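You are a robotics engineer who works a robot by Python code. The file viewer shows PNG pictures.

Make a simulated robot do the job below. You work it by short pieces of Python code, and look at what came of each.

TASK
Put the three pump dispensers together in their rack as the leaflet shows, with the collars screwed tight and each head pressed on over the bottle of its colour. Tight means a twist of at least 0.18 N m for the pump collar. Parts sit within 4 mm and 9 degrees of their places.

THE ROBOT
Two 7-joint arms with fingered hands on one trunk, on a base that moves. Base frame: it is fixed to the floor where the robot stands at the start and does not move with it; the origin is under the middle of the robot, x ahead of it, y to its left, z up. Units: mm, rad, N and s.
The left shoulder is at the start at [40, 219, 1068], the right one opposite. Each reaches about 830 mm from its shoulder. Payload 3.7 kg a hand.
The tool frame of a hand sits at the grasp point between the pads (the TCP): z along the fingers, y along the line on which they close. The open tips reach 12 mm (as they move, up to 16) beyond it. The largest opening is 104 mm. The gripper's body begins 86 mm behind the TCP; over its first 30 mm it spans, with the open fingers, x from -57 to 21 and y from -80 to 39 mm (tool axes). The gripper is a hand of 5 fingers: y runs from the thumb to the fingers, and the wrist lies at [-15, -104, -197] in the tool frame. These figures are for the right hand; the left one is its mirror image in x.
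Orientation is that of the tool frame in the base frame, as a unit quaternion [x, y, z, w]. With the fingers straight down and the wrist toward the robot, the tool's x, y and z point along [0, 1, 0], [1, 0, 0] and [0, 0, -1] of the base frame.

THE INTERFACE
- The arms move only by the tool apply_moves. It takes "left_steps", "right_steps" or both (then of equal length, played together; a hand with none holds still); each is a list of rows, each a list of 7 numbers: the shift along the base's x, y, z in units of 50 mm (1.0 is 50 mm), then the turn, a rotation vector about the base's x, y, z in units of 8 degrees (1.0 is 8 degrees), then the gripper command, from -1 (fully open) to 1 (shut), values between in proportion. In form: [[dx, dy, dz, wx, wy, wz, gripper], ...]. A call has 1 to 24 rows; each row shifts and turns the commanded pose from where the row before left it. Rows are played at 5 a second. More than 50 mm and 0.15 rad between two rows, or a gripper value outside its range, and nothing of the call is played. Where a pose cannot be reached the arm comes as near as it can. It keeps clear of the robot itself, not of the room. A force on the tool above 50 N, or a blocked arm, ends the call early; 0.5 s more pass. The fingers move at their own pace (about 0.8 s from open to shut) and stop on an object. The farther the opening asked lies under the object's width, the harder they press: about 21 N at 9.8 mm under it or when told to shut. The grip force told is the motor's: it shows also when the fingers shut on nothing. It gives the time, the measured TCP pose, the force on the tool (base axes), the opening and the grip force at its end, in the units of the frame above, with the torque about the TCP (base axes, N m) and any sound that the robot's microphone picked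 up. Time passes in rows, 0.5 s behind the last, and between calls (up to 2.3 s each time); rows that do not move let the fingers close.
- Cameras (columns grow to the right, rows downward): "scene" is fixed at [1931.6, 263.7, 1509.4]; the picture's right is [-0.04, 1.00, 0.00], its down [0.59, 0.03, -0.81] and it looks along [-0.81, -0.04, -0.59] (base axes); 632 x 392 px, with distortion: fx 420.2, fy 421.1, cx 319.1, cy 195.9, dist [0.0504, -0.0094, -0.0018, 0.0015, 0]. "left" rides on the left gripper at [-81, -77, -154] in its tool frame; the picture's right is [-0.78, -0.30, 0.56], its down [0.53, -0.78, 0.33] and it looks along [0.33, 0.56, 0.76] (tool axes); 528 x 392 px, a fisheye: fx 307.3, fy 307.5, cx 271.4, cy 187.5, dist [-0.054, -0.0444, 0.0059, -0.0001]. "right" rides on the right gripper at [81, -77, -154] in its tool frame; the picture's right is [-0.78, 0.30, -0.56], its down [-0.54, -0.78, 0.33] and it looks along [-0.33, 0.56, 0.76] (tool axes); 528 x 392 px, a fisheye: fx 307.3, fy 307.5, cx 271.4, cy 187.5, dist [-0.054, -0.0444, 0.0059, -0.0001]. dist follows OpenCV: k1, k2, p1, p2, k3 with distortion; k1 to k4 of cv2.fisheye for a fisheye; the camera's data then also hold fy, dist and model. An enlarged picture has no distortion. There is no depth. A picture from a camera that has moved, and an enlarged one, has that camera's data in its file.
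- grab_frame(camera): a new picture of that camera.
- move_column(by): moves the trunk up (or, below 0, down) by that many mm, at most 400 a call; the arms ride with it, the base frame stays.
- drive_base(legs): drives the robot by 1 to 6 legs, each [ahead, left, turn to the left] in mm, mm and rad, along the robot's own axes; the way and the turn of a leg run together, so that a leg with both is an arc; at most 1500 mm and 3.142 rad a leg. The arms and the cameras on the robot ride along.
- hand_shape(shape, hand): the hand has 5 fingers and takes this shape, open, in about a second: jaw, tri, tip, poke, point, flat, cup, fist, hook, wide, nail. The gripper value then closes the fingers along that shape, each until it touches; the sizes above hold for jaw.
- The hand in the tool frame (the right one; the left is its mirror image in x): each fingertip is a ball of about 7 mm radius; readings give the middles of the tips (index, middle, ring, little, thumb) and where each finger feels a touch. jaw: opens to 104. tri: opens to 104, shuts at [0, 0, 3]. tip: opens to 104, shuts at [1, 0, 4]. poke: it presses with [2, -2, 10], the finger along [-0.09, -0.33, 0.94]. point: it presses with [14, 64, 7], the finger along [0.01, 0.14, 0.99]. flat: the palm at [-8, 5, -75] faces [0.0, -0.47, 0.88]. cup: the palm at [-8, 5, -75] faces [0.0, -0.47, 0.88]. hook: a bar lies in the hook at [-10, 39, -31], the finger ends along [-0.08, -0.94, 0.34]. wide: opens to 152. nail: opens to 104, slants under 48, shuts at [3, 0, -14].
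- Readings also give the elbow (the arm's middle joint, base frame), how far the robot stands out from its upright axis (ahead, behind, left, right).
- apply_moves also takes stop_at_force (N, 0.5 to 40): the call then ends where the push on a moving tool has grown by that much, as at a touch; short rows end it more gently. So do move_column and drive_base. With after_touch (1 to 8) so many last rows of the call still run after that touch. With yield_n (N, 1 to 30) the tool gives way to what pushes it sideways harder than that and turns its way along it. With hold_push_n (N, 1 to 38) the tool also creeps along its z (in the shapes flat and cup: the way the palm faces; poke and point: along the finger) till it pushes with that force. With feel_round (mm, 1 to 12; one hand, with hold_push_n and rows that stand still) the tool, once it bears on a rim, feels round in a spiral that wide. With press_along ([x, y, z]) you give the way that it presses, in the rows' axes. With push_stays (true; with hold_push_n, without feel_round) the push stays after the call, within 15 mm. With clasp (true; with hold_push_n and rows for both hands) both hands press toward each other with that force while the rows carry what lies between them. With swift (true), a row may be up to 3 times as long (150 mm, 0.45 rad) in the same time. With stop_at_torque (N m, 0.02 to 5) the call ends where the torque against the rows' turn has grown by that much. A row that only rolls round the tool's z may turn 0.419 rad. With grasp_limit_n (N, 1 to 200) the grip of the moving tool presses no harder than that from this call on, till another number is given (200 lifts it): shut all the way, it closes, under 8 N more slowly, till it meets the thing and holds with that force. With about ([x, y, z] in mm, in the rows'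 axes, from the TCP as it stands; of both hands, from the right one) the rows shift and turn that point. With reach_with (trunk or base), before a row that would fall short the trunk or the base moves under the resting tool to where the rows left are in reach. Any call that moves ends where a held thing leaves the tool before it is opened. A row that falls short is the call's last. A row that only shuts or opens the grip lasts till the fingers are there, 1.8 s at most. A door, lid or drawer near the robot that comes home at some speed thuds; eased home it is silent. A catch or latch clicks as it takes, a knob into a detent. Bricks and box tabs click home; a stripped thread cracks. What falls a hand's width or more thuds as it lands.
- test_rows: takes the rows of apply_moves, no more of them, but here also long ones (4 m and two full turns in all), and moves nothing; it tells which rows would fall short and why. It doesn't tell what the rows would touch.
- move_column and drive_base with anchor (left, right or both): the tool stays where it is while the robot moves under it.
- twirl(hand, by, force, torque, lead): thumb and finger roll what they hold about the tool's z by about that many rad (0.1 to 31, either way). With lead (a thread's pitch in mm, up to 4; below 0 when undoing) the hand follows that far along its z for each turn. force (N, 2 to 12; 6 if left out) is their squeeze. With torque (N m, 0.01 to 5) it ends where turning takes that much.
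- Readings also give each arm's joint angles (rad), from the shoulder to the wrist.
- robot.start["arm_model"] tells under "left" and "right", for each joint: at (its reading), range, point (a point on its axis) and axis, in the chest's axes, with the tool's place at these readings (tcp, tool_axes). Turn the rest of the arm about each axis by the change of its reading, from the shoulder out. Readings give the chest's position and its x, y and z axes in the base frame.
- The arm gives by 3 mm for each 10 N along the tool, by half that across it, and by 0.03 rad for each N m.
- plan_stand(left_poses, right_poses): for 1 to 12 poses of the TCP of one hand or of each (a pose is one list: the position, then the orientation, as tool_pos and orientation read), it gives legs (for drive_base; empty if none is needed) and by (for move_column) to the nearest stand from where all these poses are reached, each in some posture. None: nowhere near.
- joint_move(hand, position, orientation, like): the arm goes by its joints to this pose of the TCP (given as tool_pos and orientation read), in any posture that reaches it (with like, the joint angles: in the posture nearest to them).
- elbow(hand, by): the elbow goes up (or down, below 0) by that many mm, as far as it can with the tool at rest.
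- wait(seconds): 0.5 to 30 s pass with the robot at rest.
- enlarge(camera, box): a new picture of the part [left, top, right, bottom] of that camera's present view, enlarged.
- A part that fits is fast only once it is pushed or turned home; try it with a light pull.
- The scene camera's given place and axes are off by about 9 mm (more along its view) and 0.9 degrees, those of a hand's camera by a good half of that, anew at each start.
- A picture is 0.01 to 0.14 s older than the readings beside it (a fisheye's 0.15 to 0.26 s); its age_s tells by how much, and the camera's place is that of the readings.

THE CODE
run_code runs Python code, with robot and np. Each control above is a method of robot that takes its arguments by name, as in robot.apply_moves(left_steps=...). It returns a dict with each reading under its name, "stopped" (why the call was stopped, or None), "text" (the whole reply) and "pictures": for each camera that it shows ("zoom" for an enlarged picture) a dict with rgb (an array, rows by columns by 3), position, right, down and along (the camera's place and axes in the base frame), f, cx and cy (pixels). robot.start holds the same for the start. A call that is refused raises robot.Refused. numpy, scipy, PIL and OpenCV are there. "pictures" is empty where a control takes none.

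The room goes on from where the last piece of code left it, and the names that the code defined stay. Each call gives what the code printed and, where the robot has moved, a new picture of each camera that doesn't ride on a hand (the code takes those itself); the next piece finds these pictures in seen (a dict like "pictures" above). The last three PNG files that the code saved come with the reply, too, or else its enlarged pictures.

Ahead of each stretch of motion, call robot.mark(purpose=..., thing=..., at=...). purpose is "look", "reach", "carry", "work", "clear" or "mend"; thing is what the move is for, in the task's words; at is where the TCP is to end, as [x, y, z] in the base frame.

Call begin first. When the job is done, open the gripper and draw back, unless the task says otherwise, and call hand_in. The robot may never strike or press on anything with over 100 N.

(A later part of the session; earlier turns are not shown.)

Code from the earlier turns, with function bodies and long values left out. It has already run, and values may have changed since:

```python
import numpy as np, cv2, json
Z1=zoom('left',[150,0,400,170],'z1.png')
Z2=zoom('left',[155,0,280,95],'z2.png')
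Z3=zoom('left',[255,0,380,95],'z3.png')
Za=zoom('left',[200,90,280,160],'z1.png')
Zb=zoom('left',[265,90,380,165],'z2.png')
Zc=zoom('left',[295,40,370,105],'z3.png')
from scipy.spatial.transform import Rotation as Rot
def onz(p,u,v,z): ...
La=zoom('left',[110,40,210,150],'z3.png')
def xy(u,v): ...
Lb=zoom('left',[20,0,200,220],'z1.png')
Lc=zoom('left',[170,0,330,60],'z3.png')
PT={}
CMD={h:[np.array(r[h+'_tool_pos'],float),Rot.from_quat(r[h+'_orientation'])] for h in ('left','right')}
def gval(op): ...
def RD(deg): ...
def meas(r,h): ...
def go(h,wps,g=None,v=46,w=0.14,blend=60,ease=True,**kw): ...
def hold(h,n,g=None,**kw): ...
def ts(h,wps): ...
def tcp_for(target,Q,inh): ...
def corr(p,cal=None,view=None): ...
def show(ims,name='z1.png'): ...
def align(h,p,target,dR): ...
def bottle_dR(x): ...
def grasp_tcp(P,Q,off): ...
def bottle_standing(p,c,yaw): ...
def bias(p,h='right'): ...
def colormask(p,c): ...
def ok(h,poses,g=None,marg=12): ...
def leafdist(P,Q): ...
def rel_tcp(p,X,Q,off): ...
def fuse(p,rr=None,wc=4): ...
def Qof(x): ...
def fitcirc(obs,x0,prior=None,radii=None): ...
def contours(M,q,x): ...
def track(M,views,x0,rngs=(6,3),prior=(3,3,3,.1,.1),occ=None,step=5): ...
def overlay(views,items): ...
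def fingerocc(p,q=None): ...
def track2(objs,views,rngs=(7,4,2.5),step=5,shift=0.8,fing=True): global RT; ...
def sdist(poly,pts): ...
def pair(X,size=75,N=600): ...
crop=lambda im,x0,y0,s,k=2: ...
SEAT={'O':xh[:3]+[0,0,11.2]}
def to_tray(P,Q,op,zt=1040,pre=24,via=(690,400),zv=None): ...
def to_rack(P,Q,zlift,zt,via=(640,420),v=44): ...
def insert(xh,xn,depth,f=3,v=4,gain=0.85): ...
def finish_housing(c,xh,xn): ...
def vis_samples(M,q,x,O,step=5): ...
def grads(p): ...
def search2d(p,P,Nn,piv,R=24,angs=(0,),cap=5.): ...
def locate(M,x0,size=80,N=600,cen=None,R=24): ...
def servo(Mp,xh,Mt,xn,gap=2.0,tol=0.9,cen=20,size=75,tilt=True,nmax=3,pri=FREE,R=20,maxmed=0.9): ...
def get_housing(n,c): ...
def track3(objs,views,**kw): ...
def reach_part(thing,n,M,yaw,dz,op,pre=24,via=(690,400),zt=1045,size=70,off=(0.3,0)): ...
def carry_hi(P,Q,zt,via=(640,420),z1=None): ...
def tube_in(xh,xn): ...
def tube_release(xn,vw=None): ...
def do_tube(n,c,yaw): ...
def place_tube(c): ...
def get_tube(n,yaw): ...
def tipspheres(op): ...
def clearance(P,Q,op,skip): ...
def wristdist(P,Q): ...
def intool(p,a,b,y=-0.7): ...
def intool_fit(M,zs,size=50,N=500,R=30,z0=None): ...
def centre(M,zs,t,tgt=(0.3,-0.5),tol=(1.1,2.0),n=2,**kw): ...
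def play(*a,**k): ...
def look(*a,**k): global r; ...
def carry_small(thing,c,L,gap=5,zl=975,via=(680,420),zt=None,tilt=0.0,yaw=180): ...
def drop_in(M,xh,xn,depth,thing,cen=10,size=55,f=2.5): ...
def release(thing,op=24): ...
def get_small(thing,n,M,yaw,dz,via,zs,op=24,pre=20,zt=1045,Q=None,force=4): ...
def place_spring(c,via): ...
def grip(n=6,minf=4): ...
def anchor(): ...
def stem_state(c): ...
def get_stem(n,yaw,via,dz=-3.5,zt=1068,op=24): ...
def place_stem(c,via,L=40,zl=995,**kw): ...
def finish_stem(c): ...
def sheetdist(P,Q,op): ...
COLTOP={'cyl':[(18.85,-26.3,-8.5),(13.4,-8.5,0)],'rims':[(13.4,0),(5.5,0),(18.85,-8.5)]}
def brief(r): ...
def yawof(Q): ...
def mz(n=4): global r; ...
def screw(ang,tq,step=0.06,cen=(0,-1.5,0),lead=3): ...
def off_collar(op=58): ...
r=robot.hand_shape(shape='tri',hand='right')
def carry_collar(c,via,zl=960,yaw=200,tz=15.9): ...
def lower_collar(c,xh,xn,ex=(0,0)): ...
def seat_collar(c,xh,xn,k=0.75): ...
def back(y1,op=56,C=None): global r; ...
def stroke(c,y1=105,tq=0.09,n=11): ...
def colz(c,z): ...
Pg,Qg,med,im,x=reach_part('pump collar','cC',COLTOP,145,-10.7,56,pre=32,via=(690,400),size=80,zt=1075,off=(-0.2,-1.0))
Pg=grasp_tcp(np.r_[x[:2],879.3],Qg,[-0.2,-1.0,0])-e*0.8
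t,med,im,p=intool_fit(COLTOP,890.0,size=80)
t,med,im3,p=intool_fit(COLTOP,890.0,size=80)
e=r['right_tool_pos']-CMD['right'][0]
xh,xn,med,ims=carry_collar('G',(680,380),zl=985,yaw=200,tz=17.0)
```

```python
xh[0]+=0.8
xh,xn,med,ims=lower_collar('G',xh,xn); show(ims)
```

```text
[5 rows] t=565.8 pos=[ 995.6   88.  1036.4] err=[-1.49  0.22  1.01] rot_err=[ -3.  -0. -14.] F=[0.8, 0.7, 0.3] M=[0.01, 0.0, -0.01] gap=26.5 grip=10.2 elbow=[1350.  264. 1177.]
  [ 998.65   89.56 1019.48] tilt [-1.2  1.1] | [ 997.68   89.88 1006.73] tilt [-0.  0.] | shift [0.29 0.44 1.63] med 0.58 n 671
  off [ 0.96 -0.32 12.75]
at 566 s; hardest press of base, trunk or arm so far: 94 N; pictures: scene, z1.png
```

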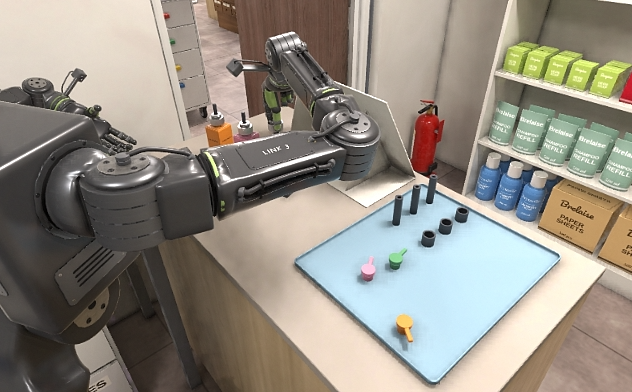

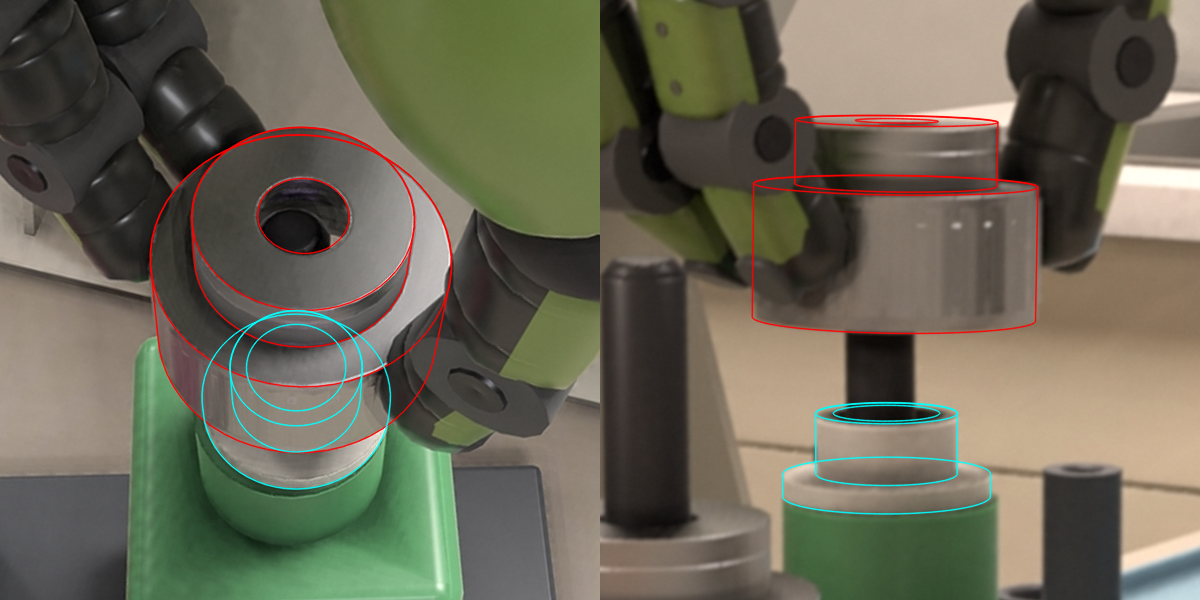

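```python
xt=xn.copy(); xt[0]-=0.6
xc,ims=seat_collar('G',xh,xt); show(ims)
```

```text
[9 rows] t=568.8 pos=[ 995.2   86.4 1008.9] err=[-0.4  -1.39  0.  ] rot_err=[  1.   4. -11.] F=[-0.1, 0.3, 0.4] M=[0.0, 0.01, -0.04] gap=26.6 grip=9.5 elbow=[1348.  262. 1165.]
    ["stopped in row 9 (right hand): the force on the tool changed by as much as was asked; the commanded pose now lies on the row's line, as far along as the tool got"]
  bottom at 992.9911939011249
  [997.04  88.86 991.3 ] tilt [-0.4  0.7] | shift [-0.  0.  0.] med 0.49 n 403
at 569 s; hardest press of base, trunk or arm so far: 94 N; pictures: scene, z1.png
```

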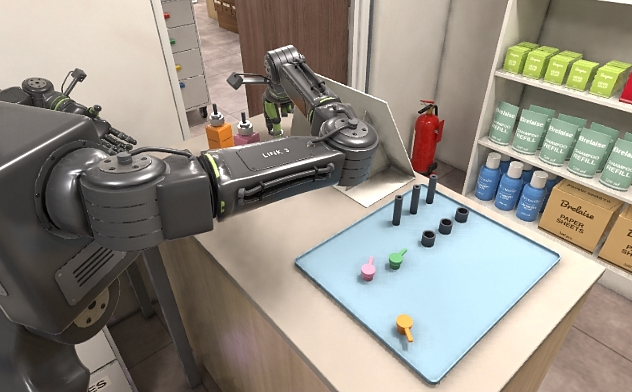

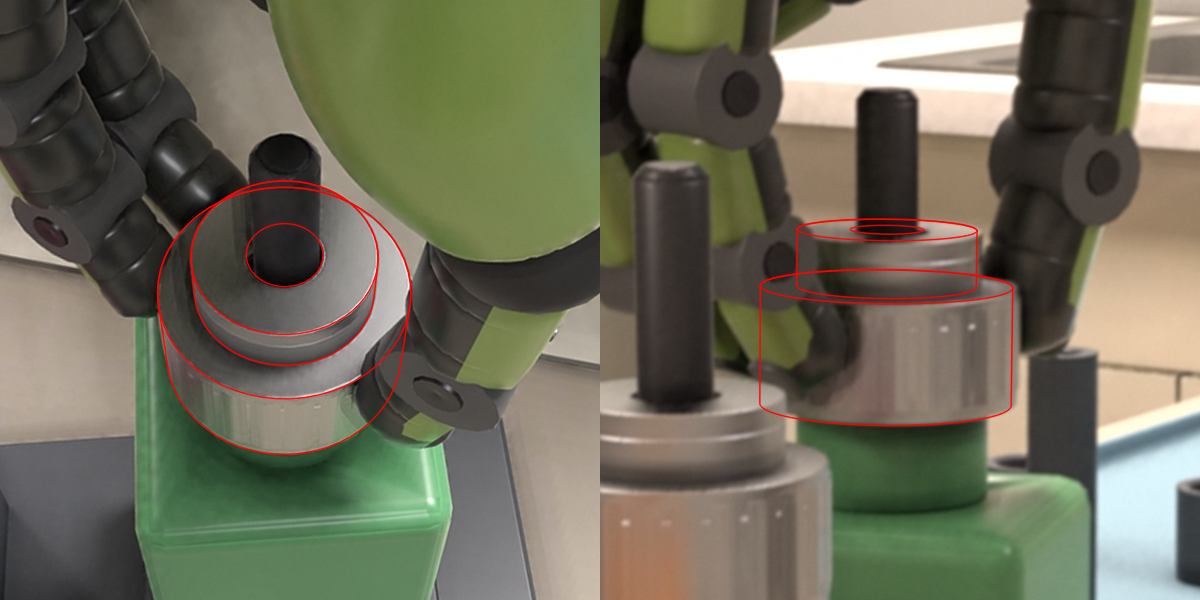

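```python
robot.mark(purpose='work',thing='pump collar',at=(CMD['right'][0]-[0,0,8]).tolist())
P,Q=CMD['right']; Cc=P+Q.apply([-0.8,-2.3,0]); print(Cc)
screw(np.radians(yawof(CMD['right'][1])-100),0.12,step=0.14,cen=(-0.8,-2.3,0))
print(r['right_joint angles'])
assert not r['stopped']
xc,ims=colz('G',990.4); show(ims); print(r['right_mean force'])
```

```text
[ 997.48   89.33 1008.95]
[13 rows] t=572.6 pos=[ 995.9   90.7 1006.5] err=[-0.4  -0.76 -1.57] rot_err=[ 6.  1. -8.] F=[1.6, 0.0, 3.3] M=[0.0, -0.04, 0.04] gap=28.3 grip=10.3 elbow=[1264.  168. 1191.]
   turned 99.8 tips [[9.2, 17.8, 4.2], [-8.9, 19.7, 3.7]] [0.5, -25.9, 2.6] touch [[6.5, 14.4, 3.0], [-8.0, 14.7, 3.5], None, None, [-0.6, -21.0, 3.1]]
[1.527, 0.33, -1.48, 1.323, 0.944, -1.939, 1.988]
  [997.85  88.91 990.61] tilt [-0.8  0. ] | shift [-0.  0.  0.] med 0.44 n 317
[1.1, 0.62, 2.4]
at 573 s; hardest press of base, trunk or arm so far: 94 N; pictures: scene, z1.png
```

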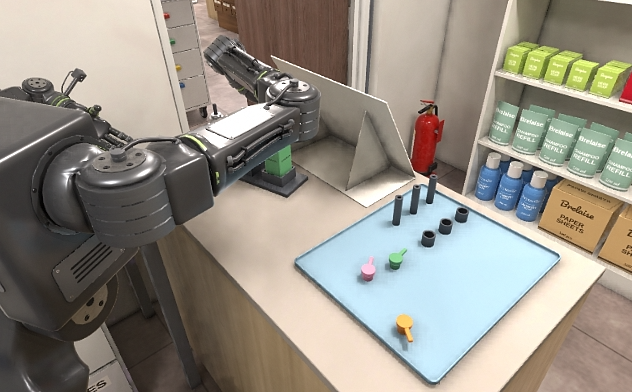

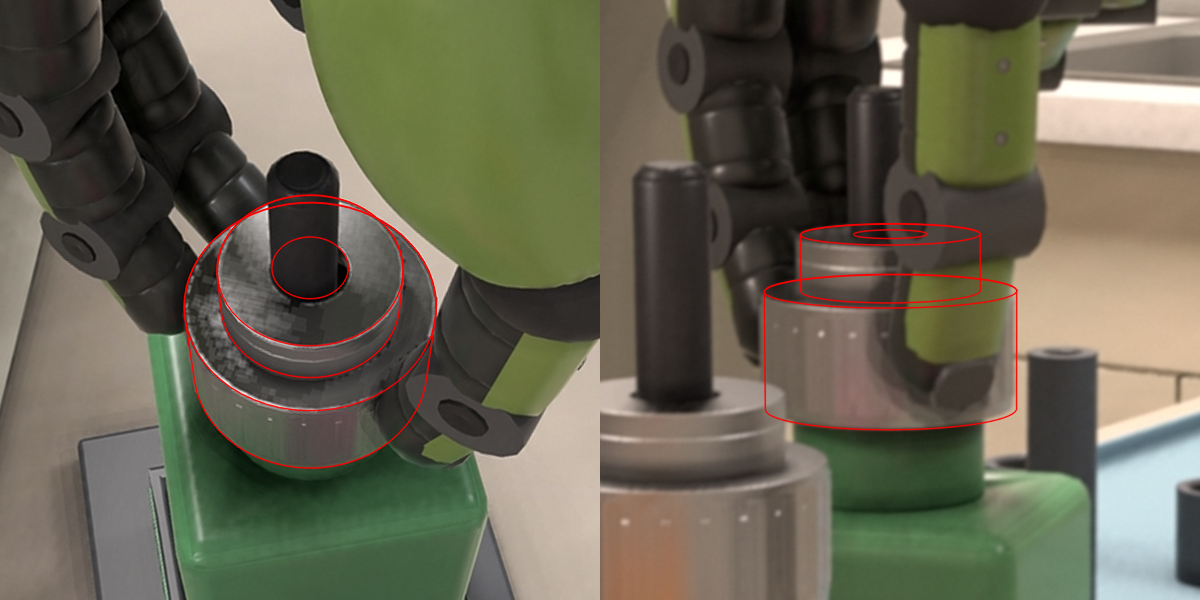

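```python
back(245,C=np.r_[997.9,89.8,1006.5])
t,med,im,p=intool_fit(COLTOP,990.5+26.3,size=80)
assert np.linalg.norm(t[:2]-[-0.3,-0.8])<3.2
for i in range(5):
    if i: back(245)
    s=stroke('G',y1=101)
    if s or np.linalg.norm(r['right_contact_force'])>7: break
xc,ims=colz('G',CMD['right'][0][2]-16); show(ims)
```

```text
back 11 rows, err [-0.3 -1.6 -1.1] yaw 244.7 F [-0.2, -0.9, -0.1] None
  in tool [ -0.33   1.9  -10.9 ] med 0.7
[18 rows] t=583.9 pos=[ 998.6   91.1 1002.3] err=[ 0.7  1.3 -3. ] rot_err=[-2. -2. -6.] F=[1.1, 0.4, 0.8] M=[-0.03, 0.01, 0.0] gap=29.8 grip=7.3 elbow=[1266.  172. 1203.]
   turned 144.0 tips [[8.8, 20.7, 4.0], [-8.7, 20.2, 3.1]] [0.9, -25.5, 2.8] touch [[6.7, 16.0, 4.1], [-7.2, 14.7, 3.6], None, None, [-0.3, -20.2, 3.5]]
   back 11 rows, err [-0.7 -0.9 -1.7] yaw 244.7 F [-0.1, -0.4, -0.2] None
[18 rows] t=593.6 pos=[ 997.6   88.7 1001.6] err=[-0.3 -1.1 -2.5] rot_err=[  2.   0. -10.] F=[1.7, -0.3, 2.7] M=[-0.01, 0.0, 0.02] gap=29.6 grip=11.1 elbow=[1266.  173. 1211.]
   turned 144.2 tips [[8.8, 20.9, 4.5], [-9.7, 20.3, 4.2]] [0.6, -24.9, 2.9] touch [[7.4, 16.9, 4.2], [-5.9, 16.4, 3.0], None, None, [-0.2, -19.5, 3.6]]
   back 11 rows, err [-1.9 -0.7 -2. ] yaw 244.6 F [0.1, 0.1, -0.3] None
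[18 rows] t=603.4 pos=[ 997.    89.5 1001.5] err=[-0.9 -0.3 -1.4] rot_err=[  0.  -0. -12.] F=[1.1, -0.5, 2.6] M=[-0.04, -0.02, 0.03] gap=27.5 grip=9.8 elbow=[1268.  171. 1219.]
   turned 144.1 tips [[9.1, 21.3, 3.6], [-9.1, 20.4, 3.9]] [-0.6, -23.3, 2.6] touch [[7.2, 16.0, 3.2], [-5.3, 15.7, 4.2], None, None, [-1.2, -19.1, 3.0]]
   back 11 rows, err [ 0.  -1.8 -3.2] yaw 244.5 F [-0.4, 0.5, 0.2] None
[18 rows] t=613.8 pos=[996.9  89.8 999. ] err=[-1.   0.  -2.7] rot_err=[-2. -2. -6.] F=[0.7, -0.5, 1.0] M=[-0.03, -0.02, 0.01] gap=28.1 grip=7.3 elbow=[1266.  170. 1222.]
   turned 143.6 tips [[9.3, 20.0, 4.1], [-9.0, 19.1, 2.6]] [0.8, -24.9, 2.8] touch [[9.0, 14.9, 4.4], [-5.7, 14.6, 2.4], None, None, [1.2, -20.4, 3.7]]
   back 11 rows, err [ 1.2 -0.6 -3.5] yaw 244.6 F [-0.1, 0.6, 0.1] None
[18 rows] t=623.8 pos=[996.9  90.  996.7] err=[-1.   0.2 -3.8] rot_err=[  2.  -4. -14.] F=[0.2, -0.3, 0.0] M=[-0.03, -0.04, 0.03] gap=30.4 grip=10.4 elbow=[1264.  171. 1222.]
   turned 144.1 tips [[8.6, 21.7, 4.4], [-9.7, 19.6, 3.1]] [1.6, -22.1, 3.0] touch [[8.1, 18.2, 4.3], [-7.2, 16.4, 3.0], None, None, [1.2, -16.8, 3.2]]
  [997.08  92.5  985.04] tilt [-0.7 -0.4] | shift [-0. -0. -0.] med 0.67 n 279
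at 624 s; hardest press of base, trunk or arm so far: 94 N; pictures: scene, z1.png
```

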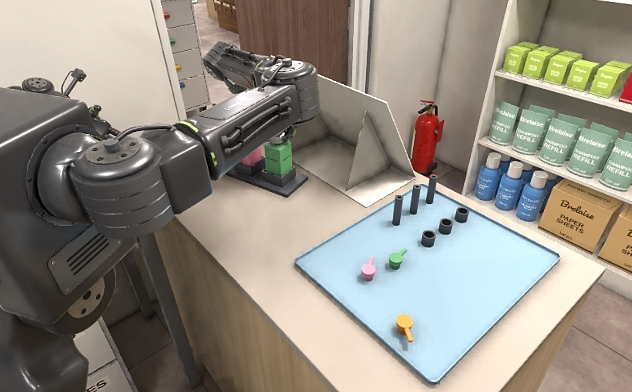

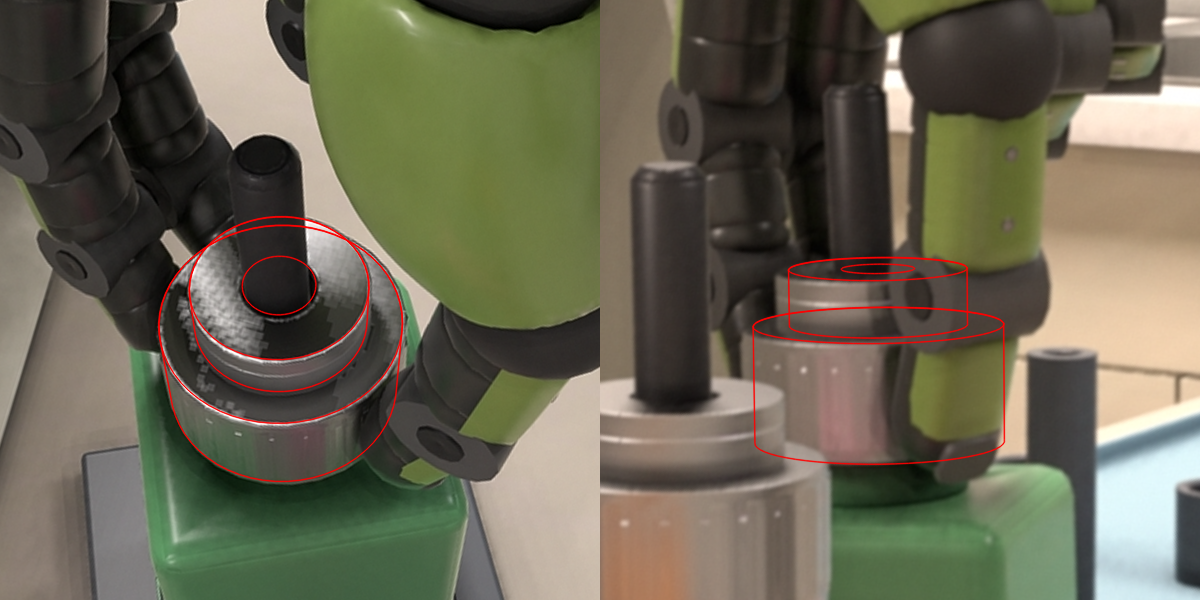

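```python
back(240,C=CMD['right'][0]+[0.5,0.3,2.0])
t,med,im,p=intool_fit(COLTOP,984.7+26.3,size=80)
hold('right',1,g=1,grasp_limit_n=12,quiet=True)
print(r['right_gripper_force'],r['right_moment'],r['right_touch'])
P,Q=CMD['right']; a=np.cumsum([0.13]*6+[0.1]*2+[0.072]*16)
y0=yawof(meas(r,'right')[1])
play('right',[(P-[0,0,3*s/6.283],Rot.from_rotvec([0,0,-s])*Q) for s in a],g=1,stop_at_torque=0.24)
print('turned',y0-yawof(meas(r,'right')[1]),r['right_touch'])
print(mz(2))
xc,ims=colz('G',984.0); show(ims)
```

```text
back 10 rows, err [ 0.2 -0.5 -4.8] yaw 239.5 F [-0.9, 0.0, 0.0] None
  in tool [ -0.23   2.76 -10.03] med 0.93
8.3 [-0.03, 0.04, 0.02] [[7.4, 17.1, 3.5], [-5.9, 16.3, 3.8], None, None, [1.0, -18.8, 3.2]]
[24 rows] t=635.8 pos=[997.3  90.9 997.2] err=[0. 0. 0.] rot_err=[0. 0. 0.] F=[1.0, -0.4, 0.9] M=[-0.03, -0.02, 0.25] gap=28.7 grip=12.4 elbow=[1304.  223. 1235.]
    ['stopped in row 20 (right hand): the torque grew by the amount asked; the commanded pose is now the measured one']
turned 102.62640976622444 [[7.9, 16.4, 4.0], [-7.5, 15.3, 4.1], None, None, [-0.6, -18.4, 3.1]]
[-0.04 -0.03  0.3   2.45 -0.58 -0.01]
  [996.69  89.11 984.13] tilt [-1.   0.3] | shift [ 0. -0.  0.] med 0.76 n 419
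at 637 s; hardest press of base, trunk or arm so far: 94 N; pictures: scene, z1.png
```

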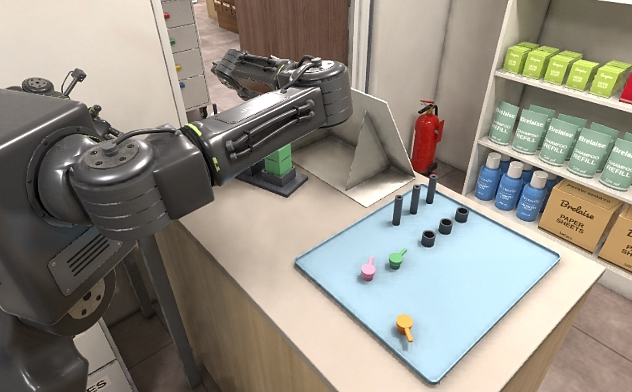

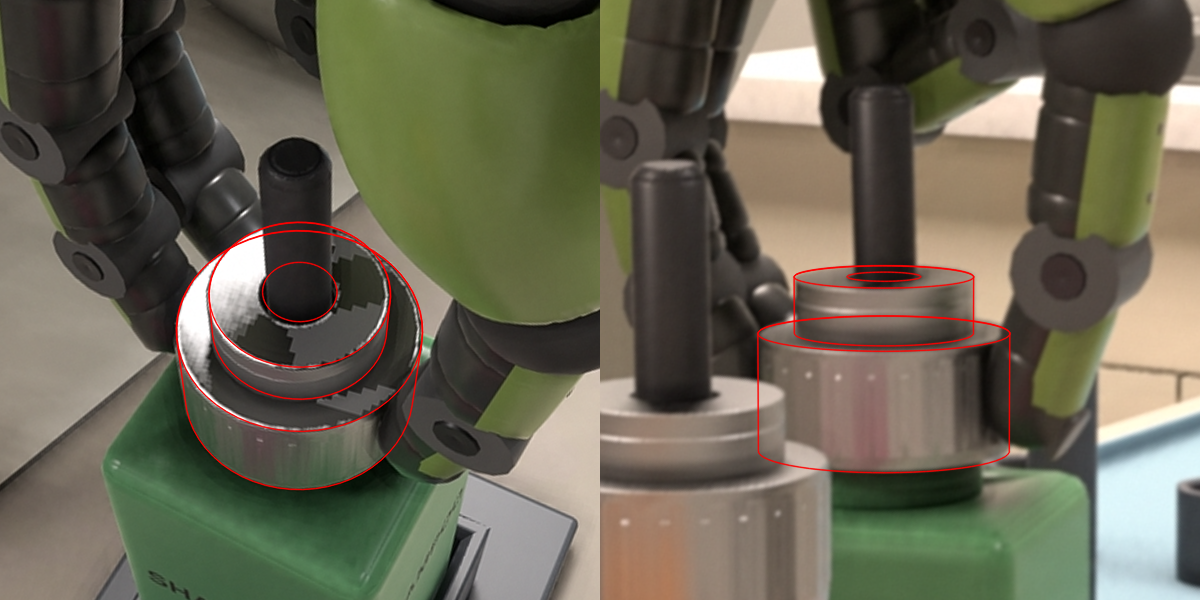

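```python
import glob,os
print(sorted(glob.glob('*.png'))[-12:], len(glob.glob('*.png')))
for n,ys in [('hG',[200,215,230]),('hP',[225,235,245,255]),('hO',[70,85,95,110])]:
    for y in ys:
        print(n,PT[n],y,ts('right',[(np.r_[SEAT['G'][:2],1075],RD(yawof(CMD['right'][1]))),(np.r_[xy(690,400),1075],RD(170)),(np.r_[PT[n][:2],1000],RD(y)),(np.r_[PT[n][:2],885],RD(y))]))
z=robot.enlarge(camera='scene',box=[345,235,435,350])['pictures']['zoom']
show([z])
```

```text
['l.png', 'ma.png', 'mb.png', 'mc.png', 'r.png', 'z.png', 'z1.png', 'z2.png', 'z3.png'] 9
hG [1300.22  369.83  886.61] 200 every row is in reach
hG [1300.22  369.83  886.61] 215 every row is in reach
hG [1300.22  369.83  886.61] 230 every row is in reach
hP [1335.12  312.96  886.61] 225 every row is in reach
hP [1335.12  312.96  886.61] 235 every row is in reach
hP [1335.12  312.96  886.61] 245 every row is in reach
hP [1335.12  312.96  886.61] 255 every row is in reach
hO [1452.59  371.    886.61] 70 every row is in reach
hO [1452.59  371.    886.61] 85 every row is in reach
hO [1452.59  371.    886.61] 95 every row is in reach
hO [1452.59  371.    886.61] 110 every row is in reach
at 637 s; hardest press of base, trunk or arm so far: 94 N; pictures: scene, z1.png
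```

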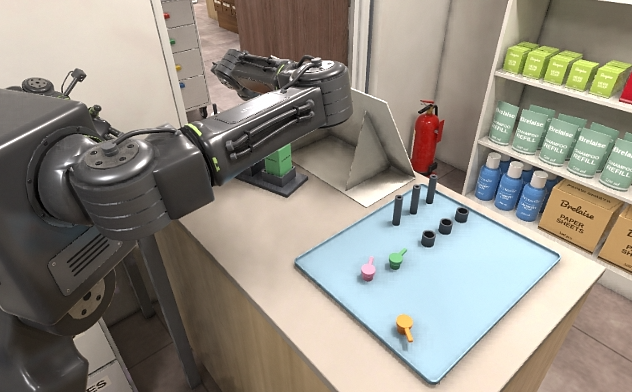

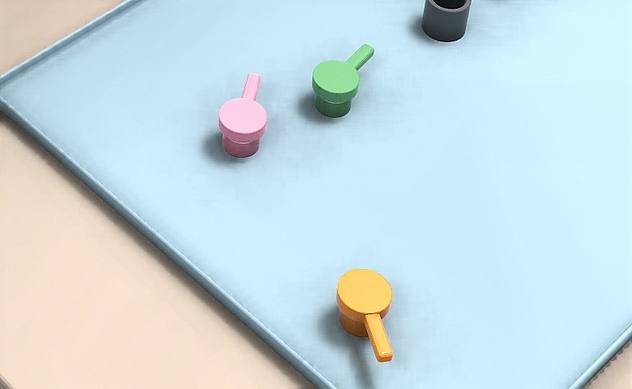

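```python
L=[]
for k,v in list(globals().items()):
    if isinstance(v,dict) and 'rgb' in v: L.append((k,v['rgb'].shape,np.round(v['position']).tolist()))
    elif isinstance(v,np.ndarray) and v.ndim==3: L.append((k,v.shape))
    elif isinstance(v,(list,dict)) and len(v) and k not in('L','r'):
        vv=list(v.values()) if isinstance(v,dict) else v
        if isinstance(vv[0],dict) and 'rgb' in vv[0]: L.append((k,'list',len(vv),np.round(vv[0]['position']).tolist()))
for l in L: print(l)
```

```text
('seen', 'list', 1, [1932.0, 264.0, 1509.0])
('R', (392, 528, 3), [357.0, -103.0, 1248.0])
('Z', (389, 632, 3), [1932.0, 264.0, 1509.0])
('Z1', (528, 528, 3), [443.0, 169.0, 1285.0])
('Z2', (528, 528, 3), [443.0, 169.0, 1285.0])
('Z3', (528, 528, 3), [443.0, 169.0, 1285.0])
('Za', (528, 528, 3), [443.0, 169.0, 1285.0])
('Zb', (528, 528, 3), [443.0, 169.0, 1285.0])
('Zc', (528, 528, 3), [443.0, 169.0, 1285.0])
('Sa', (389, 632, 3), [1932.0, 264.0, 1509.0])
('Sb', (389, 632, 3), [1932.0, 264.0, 1509.0])
('Sc', (389, 632, 3), [1932.0, 264.0, 1509.0])
('S0', (392, 632, 3), [1932.0, 264.0, 1509.0])
('Ra', (600, 600, 3), [991.0, -165.0, 1183.0])
('La', (528, 528, 3), [443.0, 169.0, 1285.0])
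('p', (500, 500, 3), [1108.0, 116.0, 1155.0])
('im', (500, 500, 3))
('z', (389, 632, 3), [1932.0, 264.0, 1509.0])
('Lb', (528, 528, 3), [443.0, 169.0, 1285.0])
('Rb', (700, 700, 3), [1254.0, 339.0, 1085.0])
('Lc', (528, 528, 3), [443.0, 169.0, 1285.0])
('Rc', (528, 528, 3), [322.0, -10.0, 1376.0])
('Ld', (528, 528, 3), [394.0, 266.0, 1409.0])
('Sd', (389, 632, 3), [1932.0, 264.0, 1509.0])
('Re', (528, 528, 3), [357.0, -103.0, 1248.0])
('Le', (528, 528, 3), [443.0, 169.0, 1285.0])
('L1', (392, 528, 3), [394.0, 266.0, 1409.0])
('R1', (392, 528, 3), [322.0, -10.0, 1376.0])
('L2', (392, 528, 3), [312.0, 428.0, 1410.0])
('R2', (392, 528, 3), [353.0, 146.0, 1375.0])
('Lz', (528, 528, 3), [312.0, 428.0, 1410.0])
('Rz', (528, 528, 3), [353.0, 146.0, 1375.0])
('L3', (392, 528, 3), [1141.0, 1397.0, 1411.0])
('R3', (392, 528, 3), [1258.0, 1137.0, 1375.0])
('Ry', (528, 528, 3), [1258.0, 1137.0, 1375.0])
('Rx', (528, 528, 3), [1258.0, 1137.0, 1375.0])
('L4', (392, 528, 3), [2185.0, 646.0, 1410.0])
('R4', (392, 528, 3), [1926.0, 525.0, 1375.0])
('L5', (392, 528, 3), [1435.0, -372.0, 1410.0])
('R5', (392, 528, 3), [1429.0, -89.0, 1375.0])
('Lw', (528, 528, 3), [1435.0, -372.0, 1410.0])
('Rt5', (528, 528, 3), [1429.0, -89.0, 1375.0])
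('Rk5', (528, 528, 3), [1429.0, -89.0, 1375.0])
('L6', (392, 528, 3), [1127.0, -401.0, 1411.0])
('R6', (392, 528, 3), [1187.0, -123.0, 1375.0])
('Rk6', (528, 528, 3), [1187.0, -123.0, 1375.0])
('Lk6', (528, 528, 3), [1127.0, -401.0, 1411.0])
('big', (700, 700, 3), [880.0, -429.0, 1091.0])
('Sg', (389, 632, 3), [1932.0, 264.0, 1509.0])
('So', (389, 632, 3), [1932.0, 264.0, 1509.0])
('Ss', (389, 632, 3), [1932.0, 264.0, 1509.0])
('q', (700, 700, 3), [1220.0, 398.0, 1086.0])
('R7', (392, 528, 3), [1236.0, 90.0, 1219.0])
('Rk7', (528, 528, 3), [1236.0, 90.0, 1219.0])
('Rt7', (528, 528, 3), [1236.0, 90.0, 1219.0])
('L8', (392, 528, 3), [1044.0, -258.0, 1412.0])
('R8', (392, 528, 3), [1326.0, 158.0, 1219.0])
('Ra8', (528, 528, 3), [1326.0, 158.0, 1219.0])
('Rb8', (528, 528, 3), [1326.0, 158.0, 1219.0])
('Lk8', (528, 528, 3), [1044.0, -258.0, 1412.0])
('R9', (528, 528, 3), [1456.0, 344.0, 1160.0])
('R10', (528, 528, 3), [1454.0, 340.0, 1107.0])
('q9', (528, 528, 3), [1448.0, 348.0, 1162.0])
('q10', (528, 528, 3), [1448.0, 344.0, 1108.0])
('cam', (392, 528, 3), [882.0, -428.0, 1093.0])
('Lp', (528, 528, 3), [881.0, -429.0, 1092.0])
('La_', (600, 600, 3), [880.0, -429.0, 1091.0])
('Lb_', (600, 600, 3), [881.0, -429.0, 1092.0])
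('Rs1', (900, 900, 3), [1173.0, 524.0, 1160.0])
('Rn', (800, 800, 3), [1034.0, -16.0, 1189.0])
('Ln', (800, 800, 3), [880.0, -429.0, 1091.0])
('Sb_', (700, 700, 3), [1932.0, 264.0, 1509.0])
('Lt', (600, 600, 3), [880.0, -429.0, 1091.0])
('Rc_', (600, 600, 3), [1255.0, 337.0, 1062.0])
('qa', (700, 700, 3), [970.0, -166.0, 1196.0])
('qb', (700, 700, 3), [878.0, -428.0, 1087.0])
('vw', 'list', 2, [880.0, -87.0, 1160.0])
('im0', (600, 600, 3))
('v2', 'list', 2, [985.0, -164.0, 1172.0])
('im2', (500, 500, 3))
('VW', 'list', 2, [1084.0, -21.0, 1181.0])
('Rt_', (600, 600, 3), [1289.0, 177.0, 1047.0])
('Lu', (400, 400, 3), [880.0, -429.0, 1091.0])
('Rm1', (600, 600, 3), [1143.0, 382.0, 1121.0])
('v1', 'list', 2, [1083.0, -21.0, 1168.0])
('im3', (500, 500, 3))
('W0', (600, 600, 3), [880.0, -429.0, 1091.0])
('W1', (600, 600, 3), [880.0, -429.0, 1091.0])
at 637 s; hardest press of base, trunk or arm so far: 94 N; pictures: none, as the robot has not moved
```

```python
show([Z1,Z2,Z3],'z1.png'); show([Za,Zb,Zc],'z2.png'); show([La,Lb,Lc],'z3.png')
```

```text
at 637 s; hardest press of base, trunk or arm so far: 94 N; pictures: z1.png, z2.png, z3.png
```

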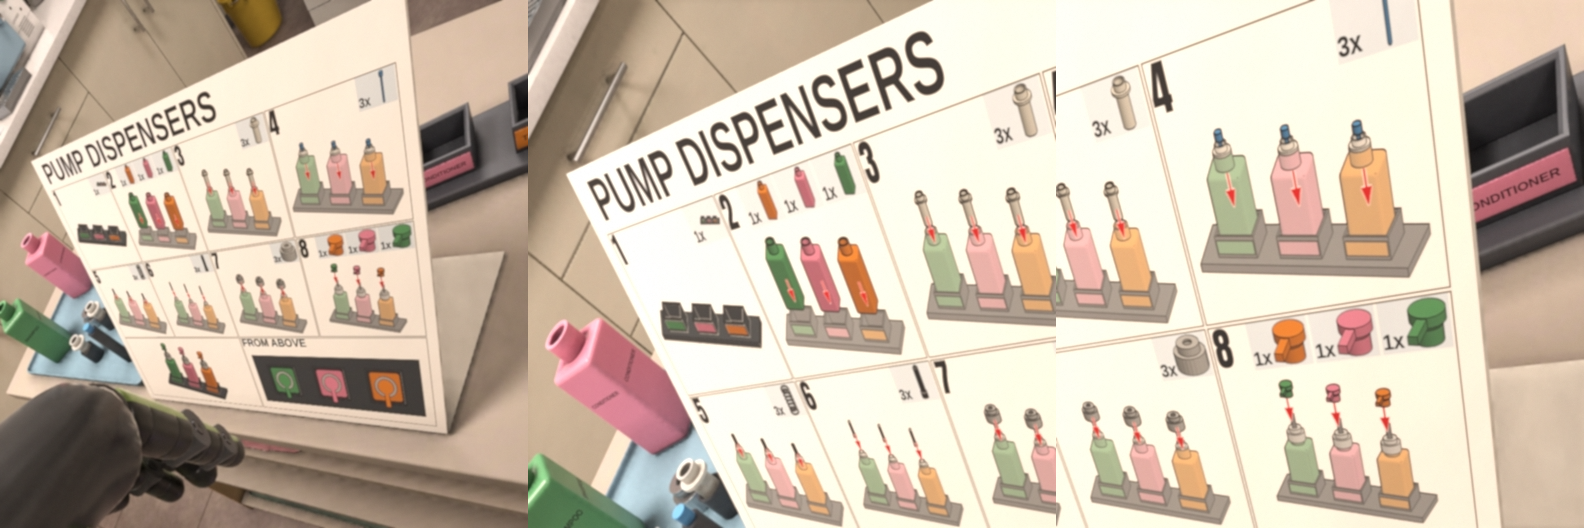

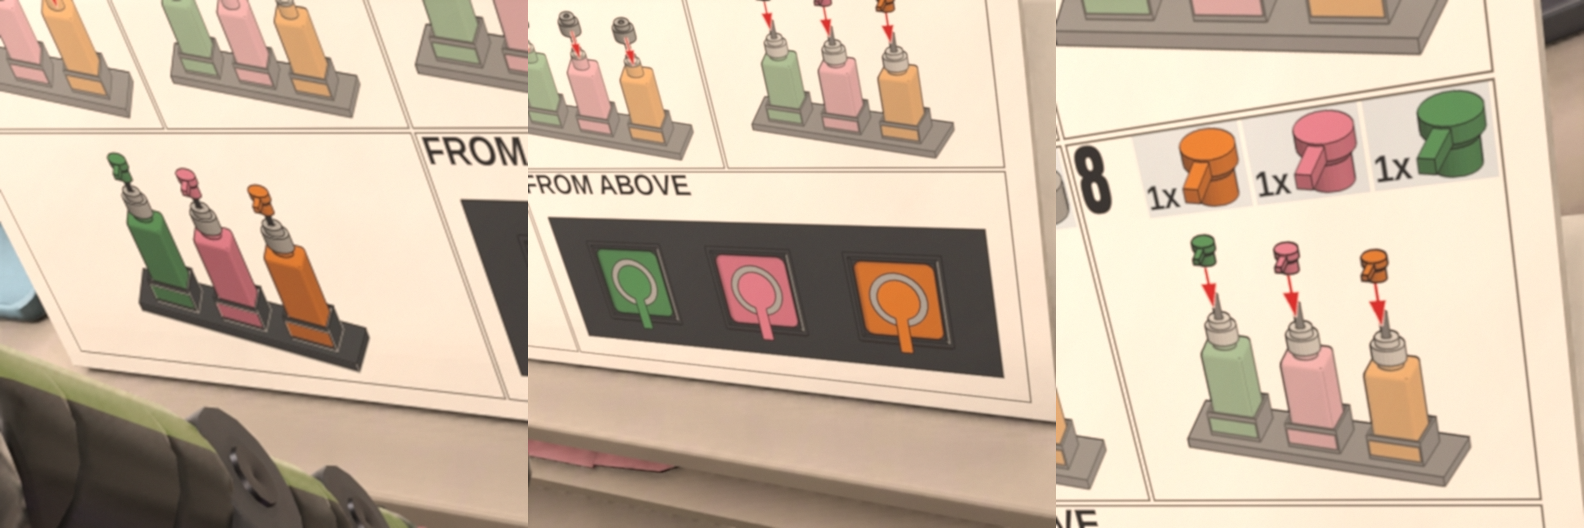

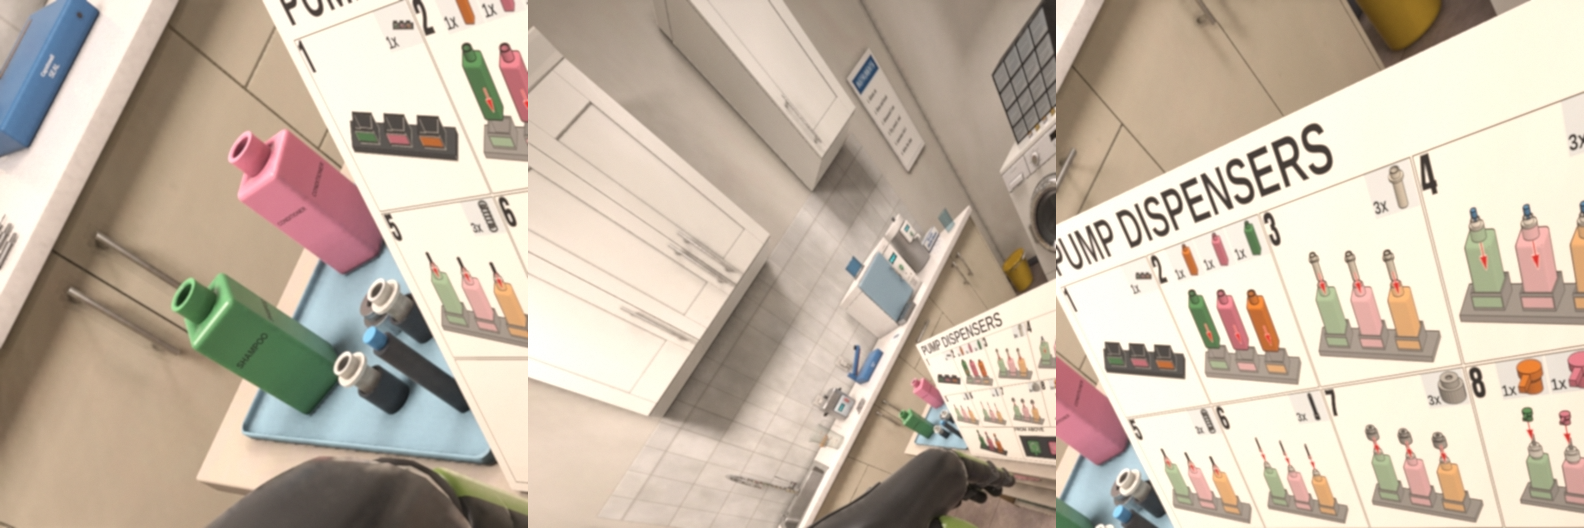

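```python
HEADTOP={'cyl':[(11.5,-23,-9),(15,-9,0)],'rims':[(15,0)]}
p=CMD['right'][0]
robot.mark(purpose='clear',thing='pump collar',at=[p[0],p[1],1075])
hold('right',1,g=gval(56),quiet=True)
Pg,Qg,med,im,x=reach_part('green head','hG',HEADTOP,222,-0.5,50,pre=24,via=(660,400),size=100,zt=1075,off=(-0.2,-1.0))
p=look('right',x[:3]-[0,0,8],100,700)
print(PT['hG'],x,Pg); show([im]); show([p],'z2.png')
```

```text
leaflet clearance 48
[16 rows] t=642.8 pos=[1298.4  367.7  911.4] err=[-1.21 -1.31  1.29] rot_err=[ 0.  0. -5.] F=[-0.2, 1.3, -0.1] M=[0.01, 0.02, 0.0] gap=50.2 grip=0.0 elbow=[1614.  313. 1195.]
  [1300.3   369.08  886.61] tilt [ 0. -0.] | shift [-0.  0.  0.] med 0.91 n 97
  moved by [ 0.08 -0.75] bias [ 0.21  0.21 -0.52]
[1300.22  369.83  886.61] [1300.3   369.08  886.61    0.     -0.  ] [1299.9   368.47  886.11]
at 643 s; hardest press of base, trunk or arm so far: 94 N; pictures: scene, z1.png, z2.png
```

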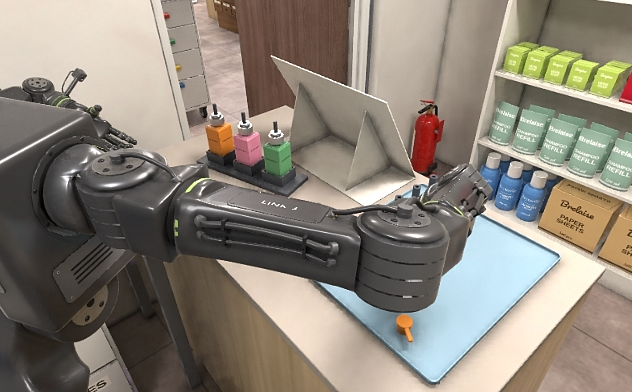

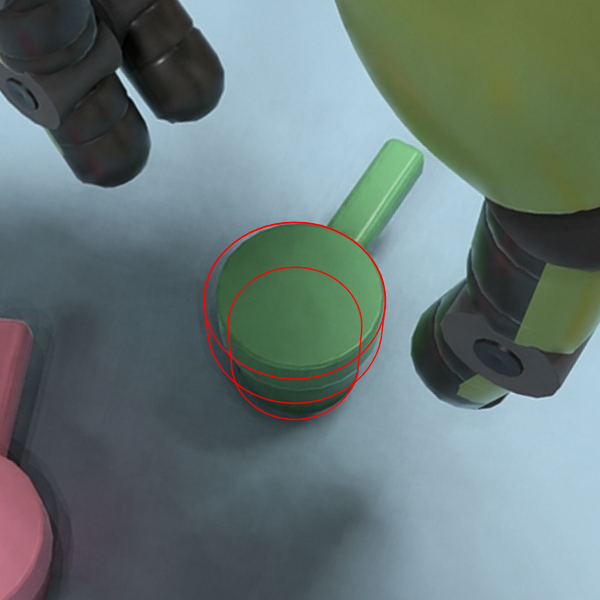

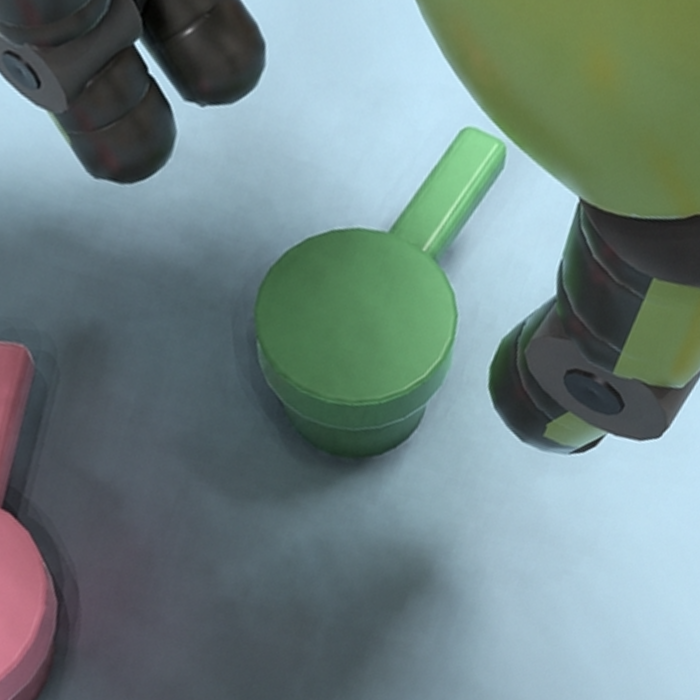

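```python
q=corr(p)
pts=[(256,312),(457,312),(356,228),(356,402),(285,252),(428,252),(285,378),(428,378)]
for z in (886.6,888):
    X=np.array([onz(q,a,b,z) for a,b in pts]); A=np.c_[2*X[:,:2],np.ones(len(X))]; s=np.linalg.lstsq(A,(X[:,:2]**2).sum(1),rcond=None)[0]; print(z,s[:2],np.sqrt(s[2]+s[:2]@s[:2]))
def hd(a,b,z=885.5):
    A,B=onz(q,*a,z),onz(q,*b,z); d=B-A; return np.degrees(np.arctan2(d[1],d[0]))%360,A,B
print(hd((390,232),(462,130))); print(hd((425,252),(502,145))); print(hd((408,241),(483,134)))
best=[]
for R1 in (13.6,13.9,14.2):
  for th in (7,8,9,10):
    for R2,H in ((10.5,23),(11,22),(11,23),(10,24),(10.5,21)):
        M={'cyl':[(R2,-H,-th),(R1,-th,0)],'rims':[(R1,0),(R1,-th)]}
        (xx,),med,ims=track3([(M,np.r_[1300.6,370,863.7+H,0,0],(3,3,.02,.0005,.0005))],[p],R=20,verbose=False,rngs=(5,3,2))
        best.append((round(med,2),R1,th,R2,H,xx[:3].round(1).tolist()))
best.sort(); print(best[:8])
```

```text
886.6 [1299.54  370.26] 13.970156620688353
888 [1300.35  370.15] 13.86104814470194
(np.float64(142.45016729855766), array([1286.23,  376.62,  885.5 ]), array([1269.42,  389.54,  885.5 ]))
(np.float64(141.3129174492233), array([1290.15,  381.12,  885.5 ]), array([1272.81,  395.01,  885.5 ]))
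(np.float64(142.29474024093605), array([1288.04,  378.97,  885.5 ]), array([1270.5 ,  392.53,  885.5 ]))
[(0.4, 13.9, 8, 10, 24, [1300.3, 370.0, 887.7]), (0.4, 13.9, 10, 10, 24, [1300.3, 370.0, 887.7]), (0.41, 13.9, 7, 10, 24, [1300.3, 370.0, 887.7]), (0.42, 13.9, 9, 10, 24, [1300.3, 370.0, 887.7]), (0.42, 14.2, 7, 10.5, 21, [1298.6, 370.2, 884.7]), (0.43, 14.2, 9, 10.5, 21, [1298.6, 370.2, 884.7]), (0.44, 14.2, 10, 10.5, 21, [1298.6, 370.2, 884.7]), (0.45, 14.2, 8, 10.5, 21, [1298.6, 370.2, 884.7])]
at 643 s; hardest press of base, trunk or arm so far: 94 N; pictures: none, as the robot has not moved
```

```python
HEADTOP={'cyl':[(10,-24,-8),(13.9,-8,0)],'rims':[(13.9,0),(13.9,-8)]}
HEAD={'cyl':[(10,0,16),(13.9,16,24)],'rims':[(13.9,24),(13.9,16)]}
x=np.r_[1300.2,370.0,887.5]
e=r['right_tool_pos']-CMD['right'][0]
Pg=grasp_tcp(np.r_[x[:2],888.0],Qg,[-0.2,-0.5,0])-e*0.7
go('right',[(Pg,Qg)],v=10)
t,med,im,p=intool_fit(HEADTOP,887.5,size=80)
t,im2=centre(HEADTOP,887.5,t,tgt=(-0.2,-0.5),size=80,tol=(1.8,2.5))
show([im if im2 is None else im2]); print(r['right_tool_pos'])
```

```text
[5 rows] t=645.2 pos=[1300.5  369.9  888.5] err=[-0.31 -0.39  1.47] rot_err=[-2.  1. -5.] F=[-0.3, 0.2, 0.6] M=[0.01, 0.0, 0.0] gap=50.2 grip=0.1 elbow=[1608.  316. 1194.]
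  in tool [-1.78  1.63  0.03] med 0.5
[1300.6, 369.9, 888.4]
at 646 s; hardest press of base, trunk or arm so far: 94 N; pictures: scene, z1.png
```

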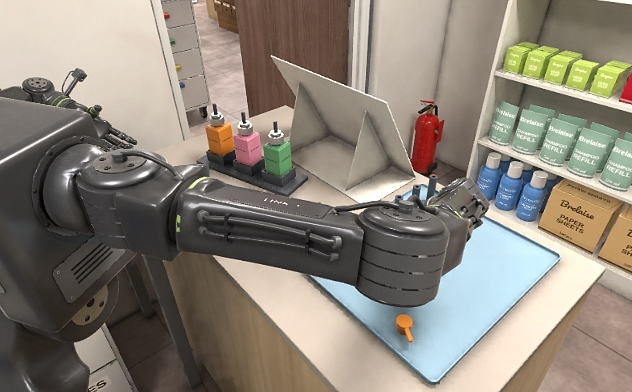

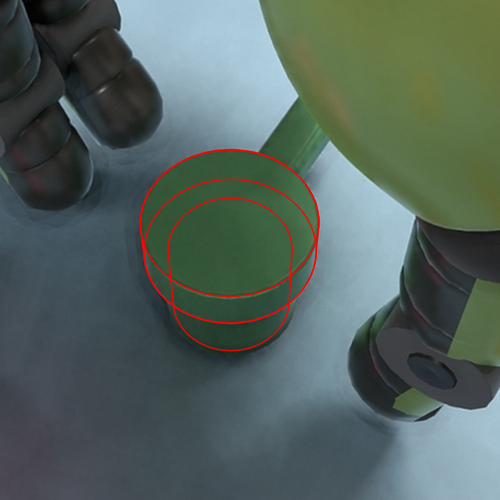

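```python
t,im2=centre(HEADTOP,887.5,t,tgt=(-0.2,-0.7),size=80,tol=(1.2,1.4))
grip(7,5)
t,med,im3,p=intool_fit(HEADTOP,887.5,size=80)
(xf,),med,ims=track3([(HEADTOP,np.r_[p['tool'][0]+p['tool'][1].apply(t),0,0],(3,3,.5,.1,.1))],[p],R=30)
show([im2,im3,ims[0]]); print(r['right_tool_pos'])
```

```text
in tool [-0.2  -0.42 -0.51] med 0.48
   grip 6.3 gap 21.8 tips [8.7, 17.3, 3.4] [-0.1, -19.1, 3.9] touch [[7.1, 12.4, 4.2], [-6.0, 12.2, 5.0], None, None, [-0.4, -13.4, 2.8]]
  in tool [-0.61  0.02 -0.51] med 0.37
  [1298.49  370.17  887.58] tilt [ 0.3 -0.9] | shift [ 0.  0. -0.] med 0.3 n 120
[1299.5, 370.1, 887.4]
at 649 s; hardest press of base, trunk or arm so far: 94 N; pictures: scene, z1.png
```

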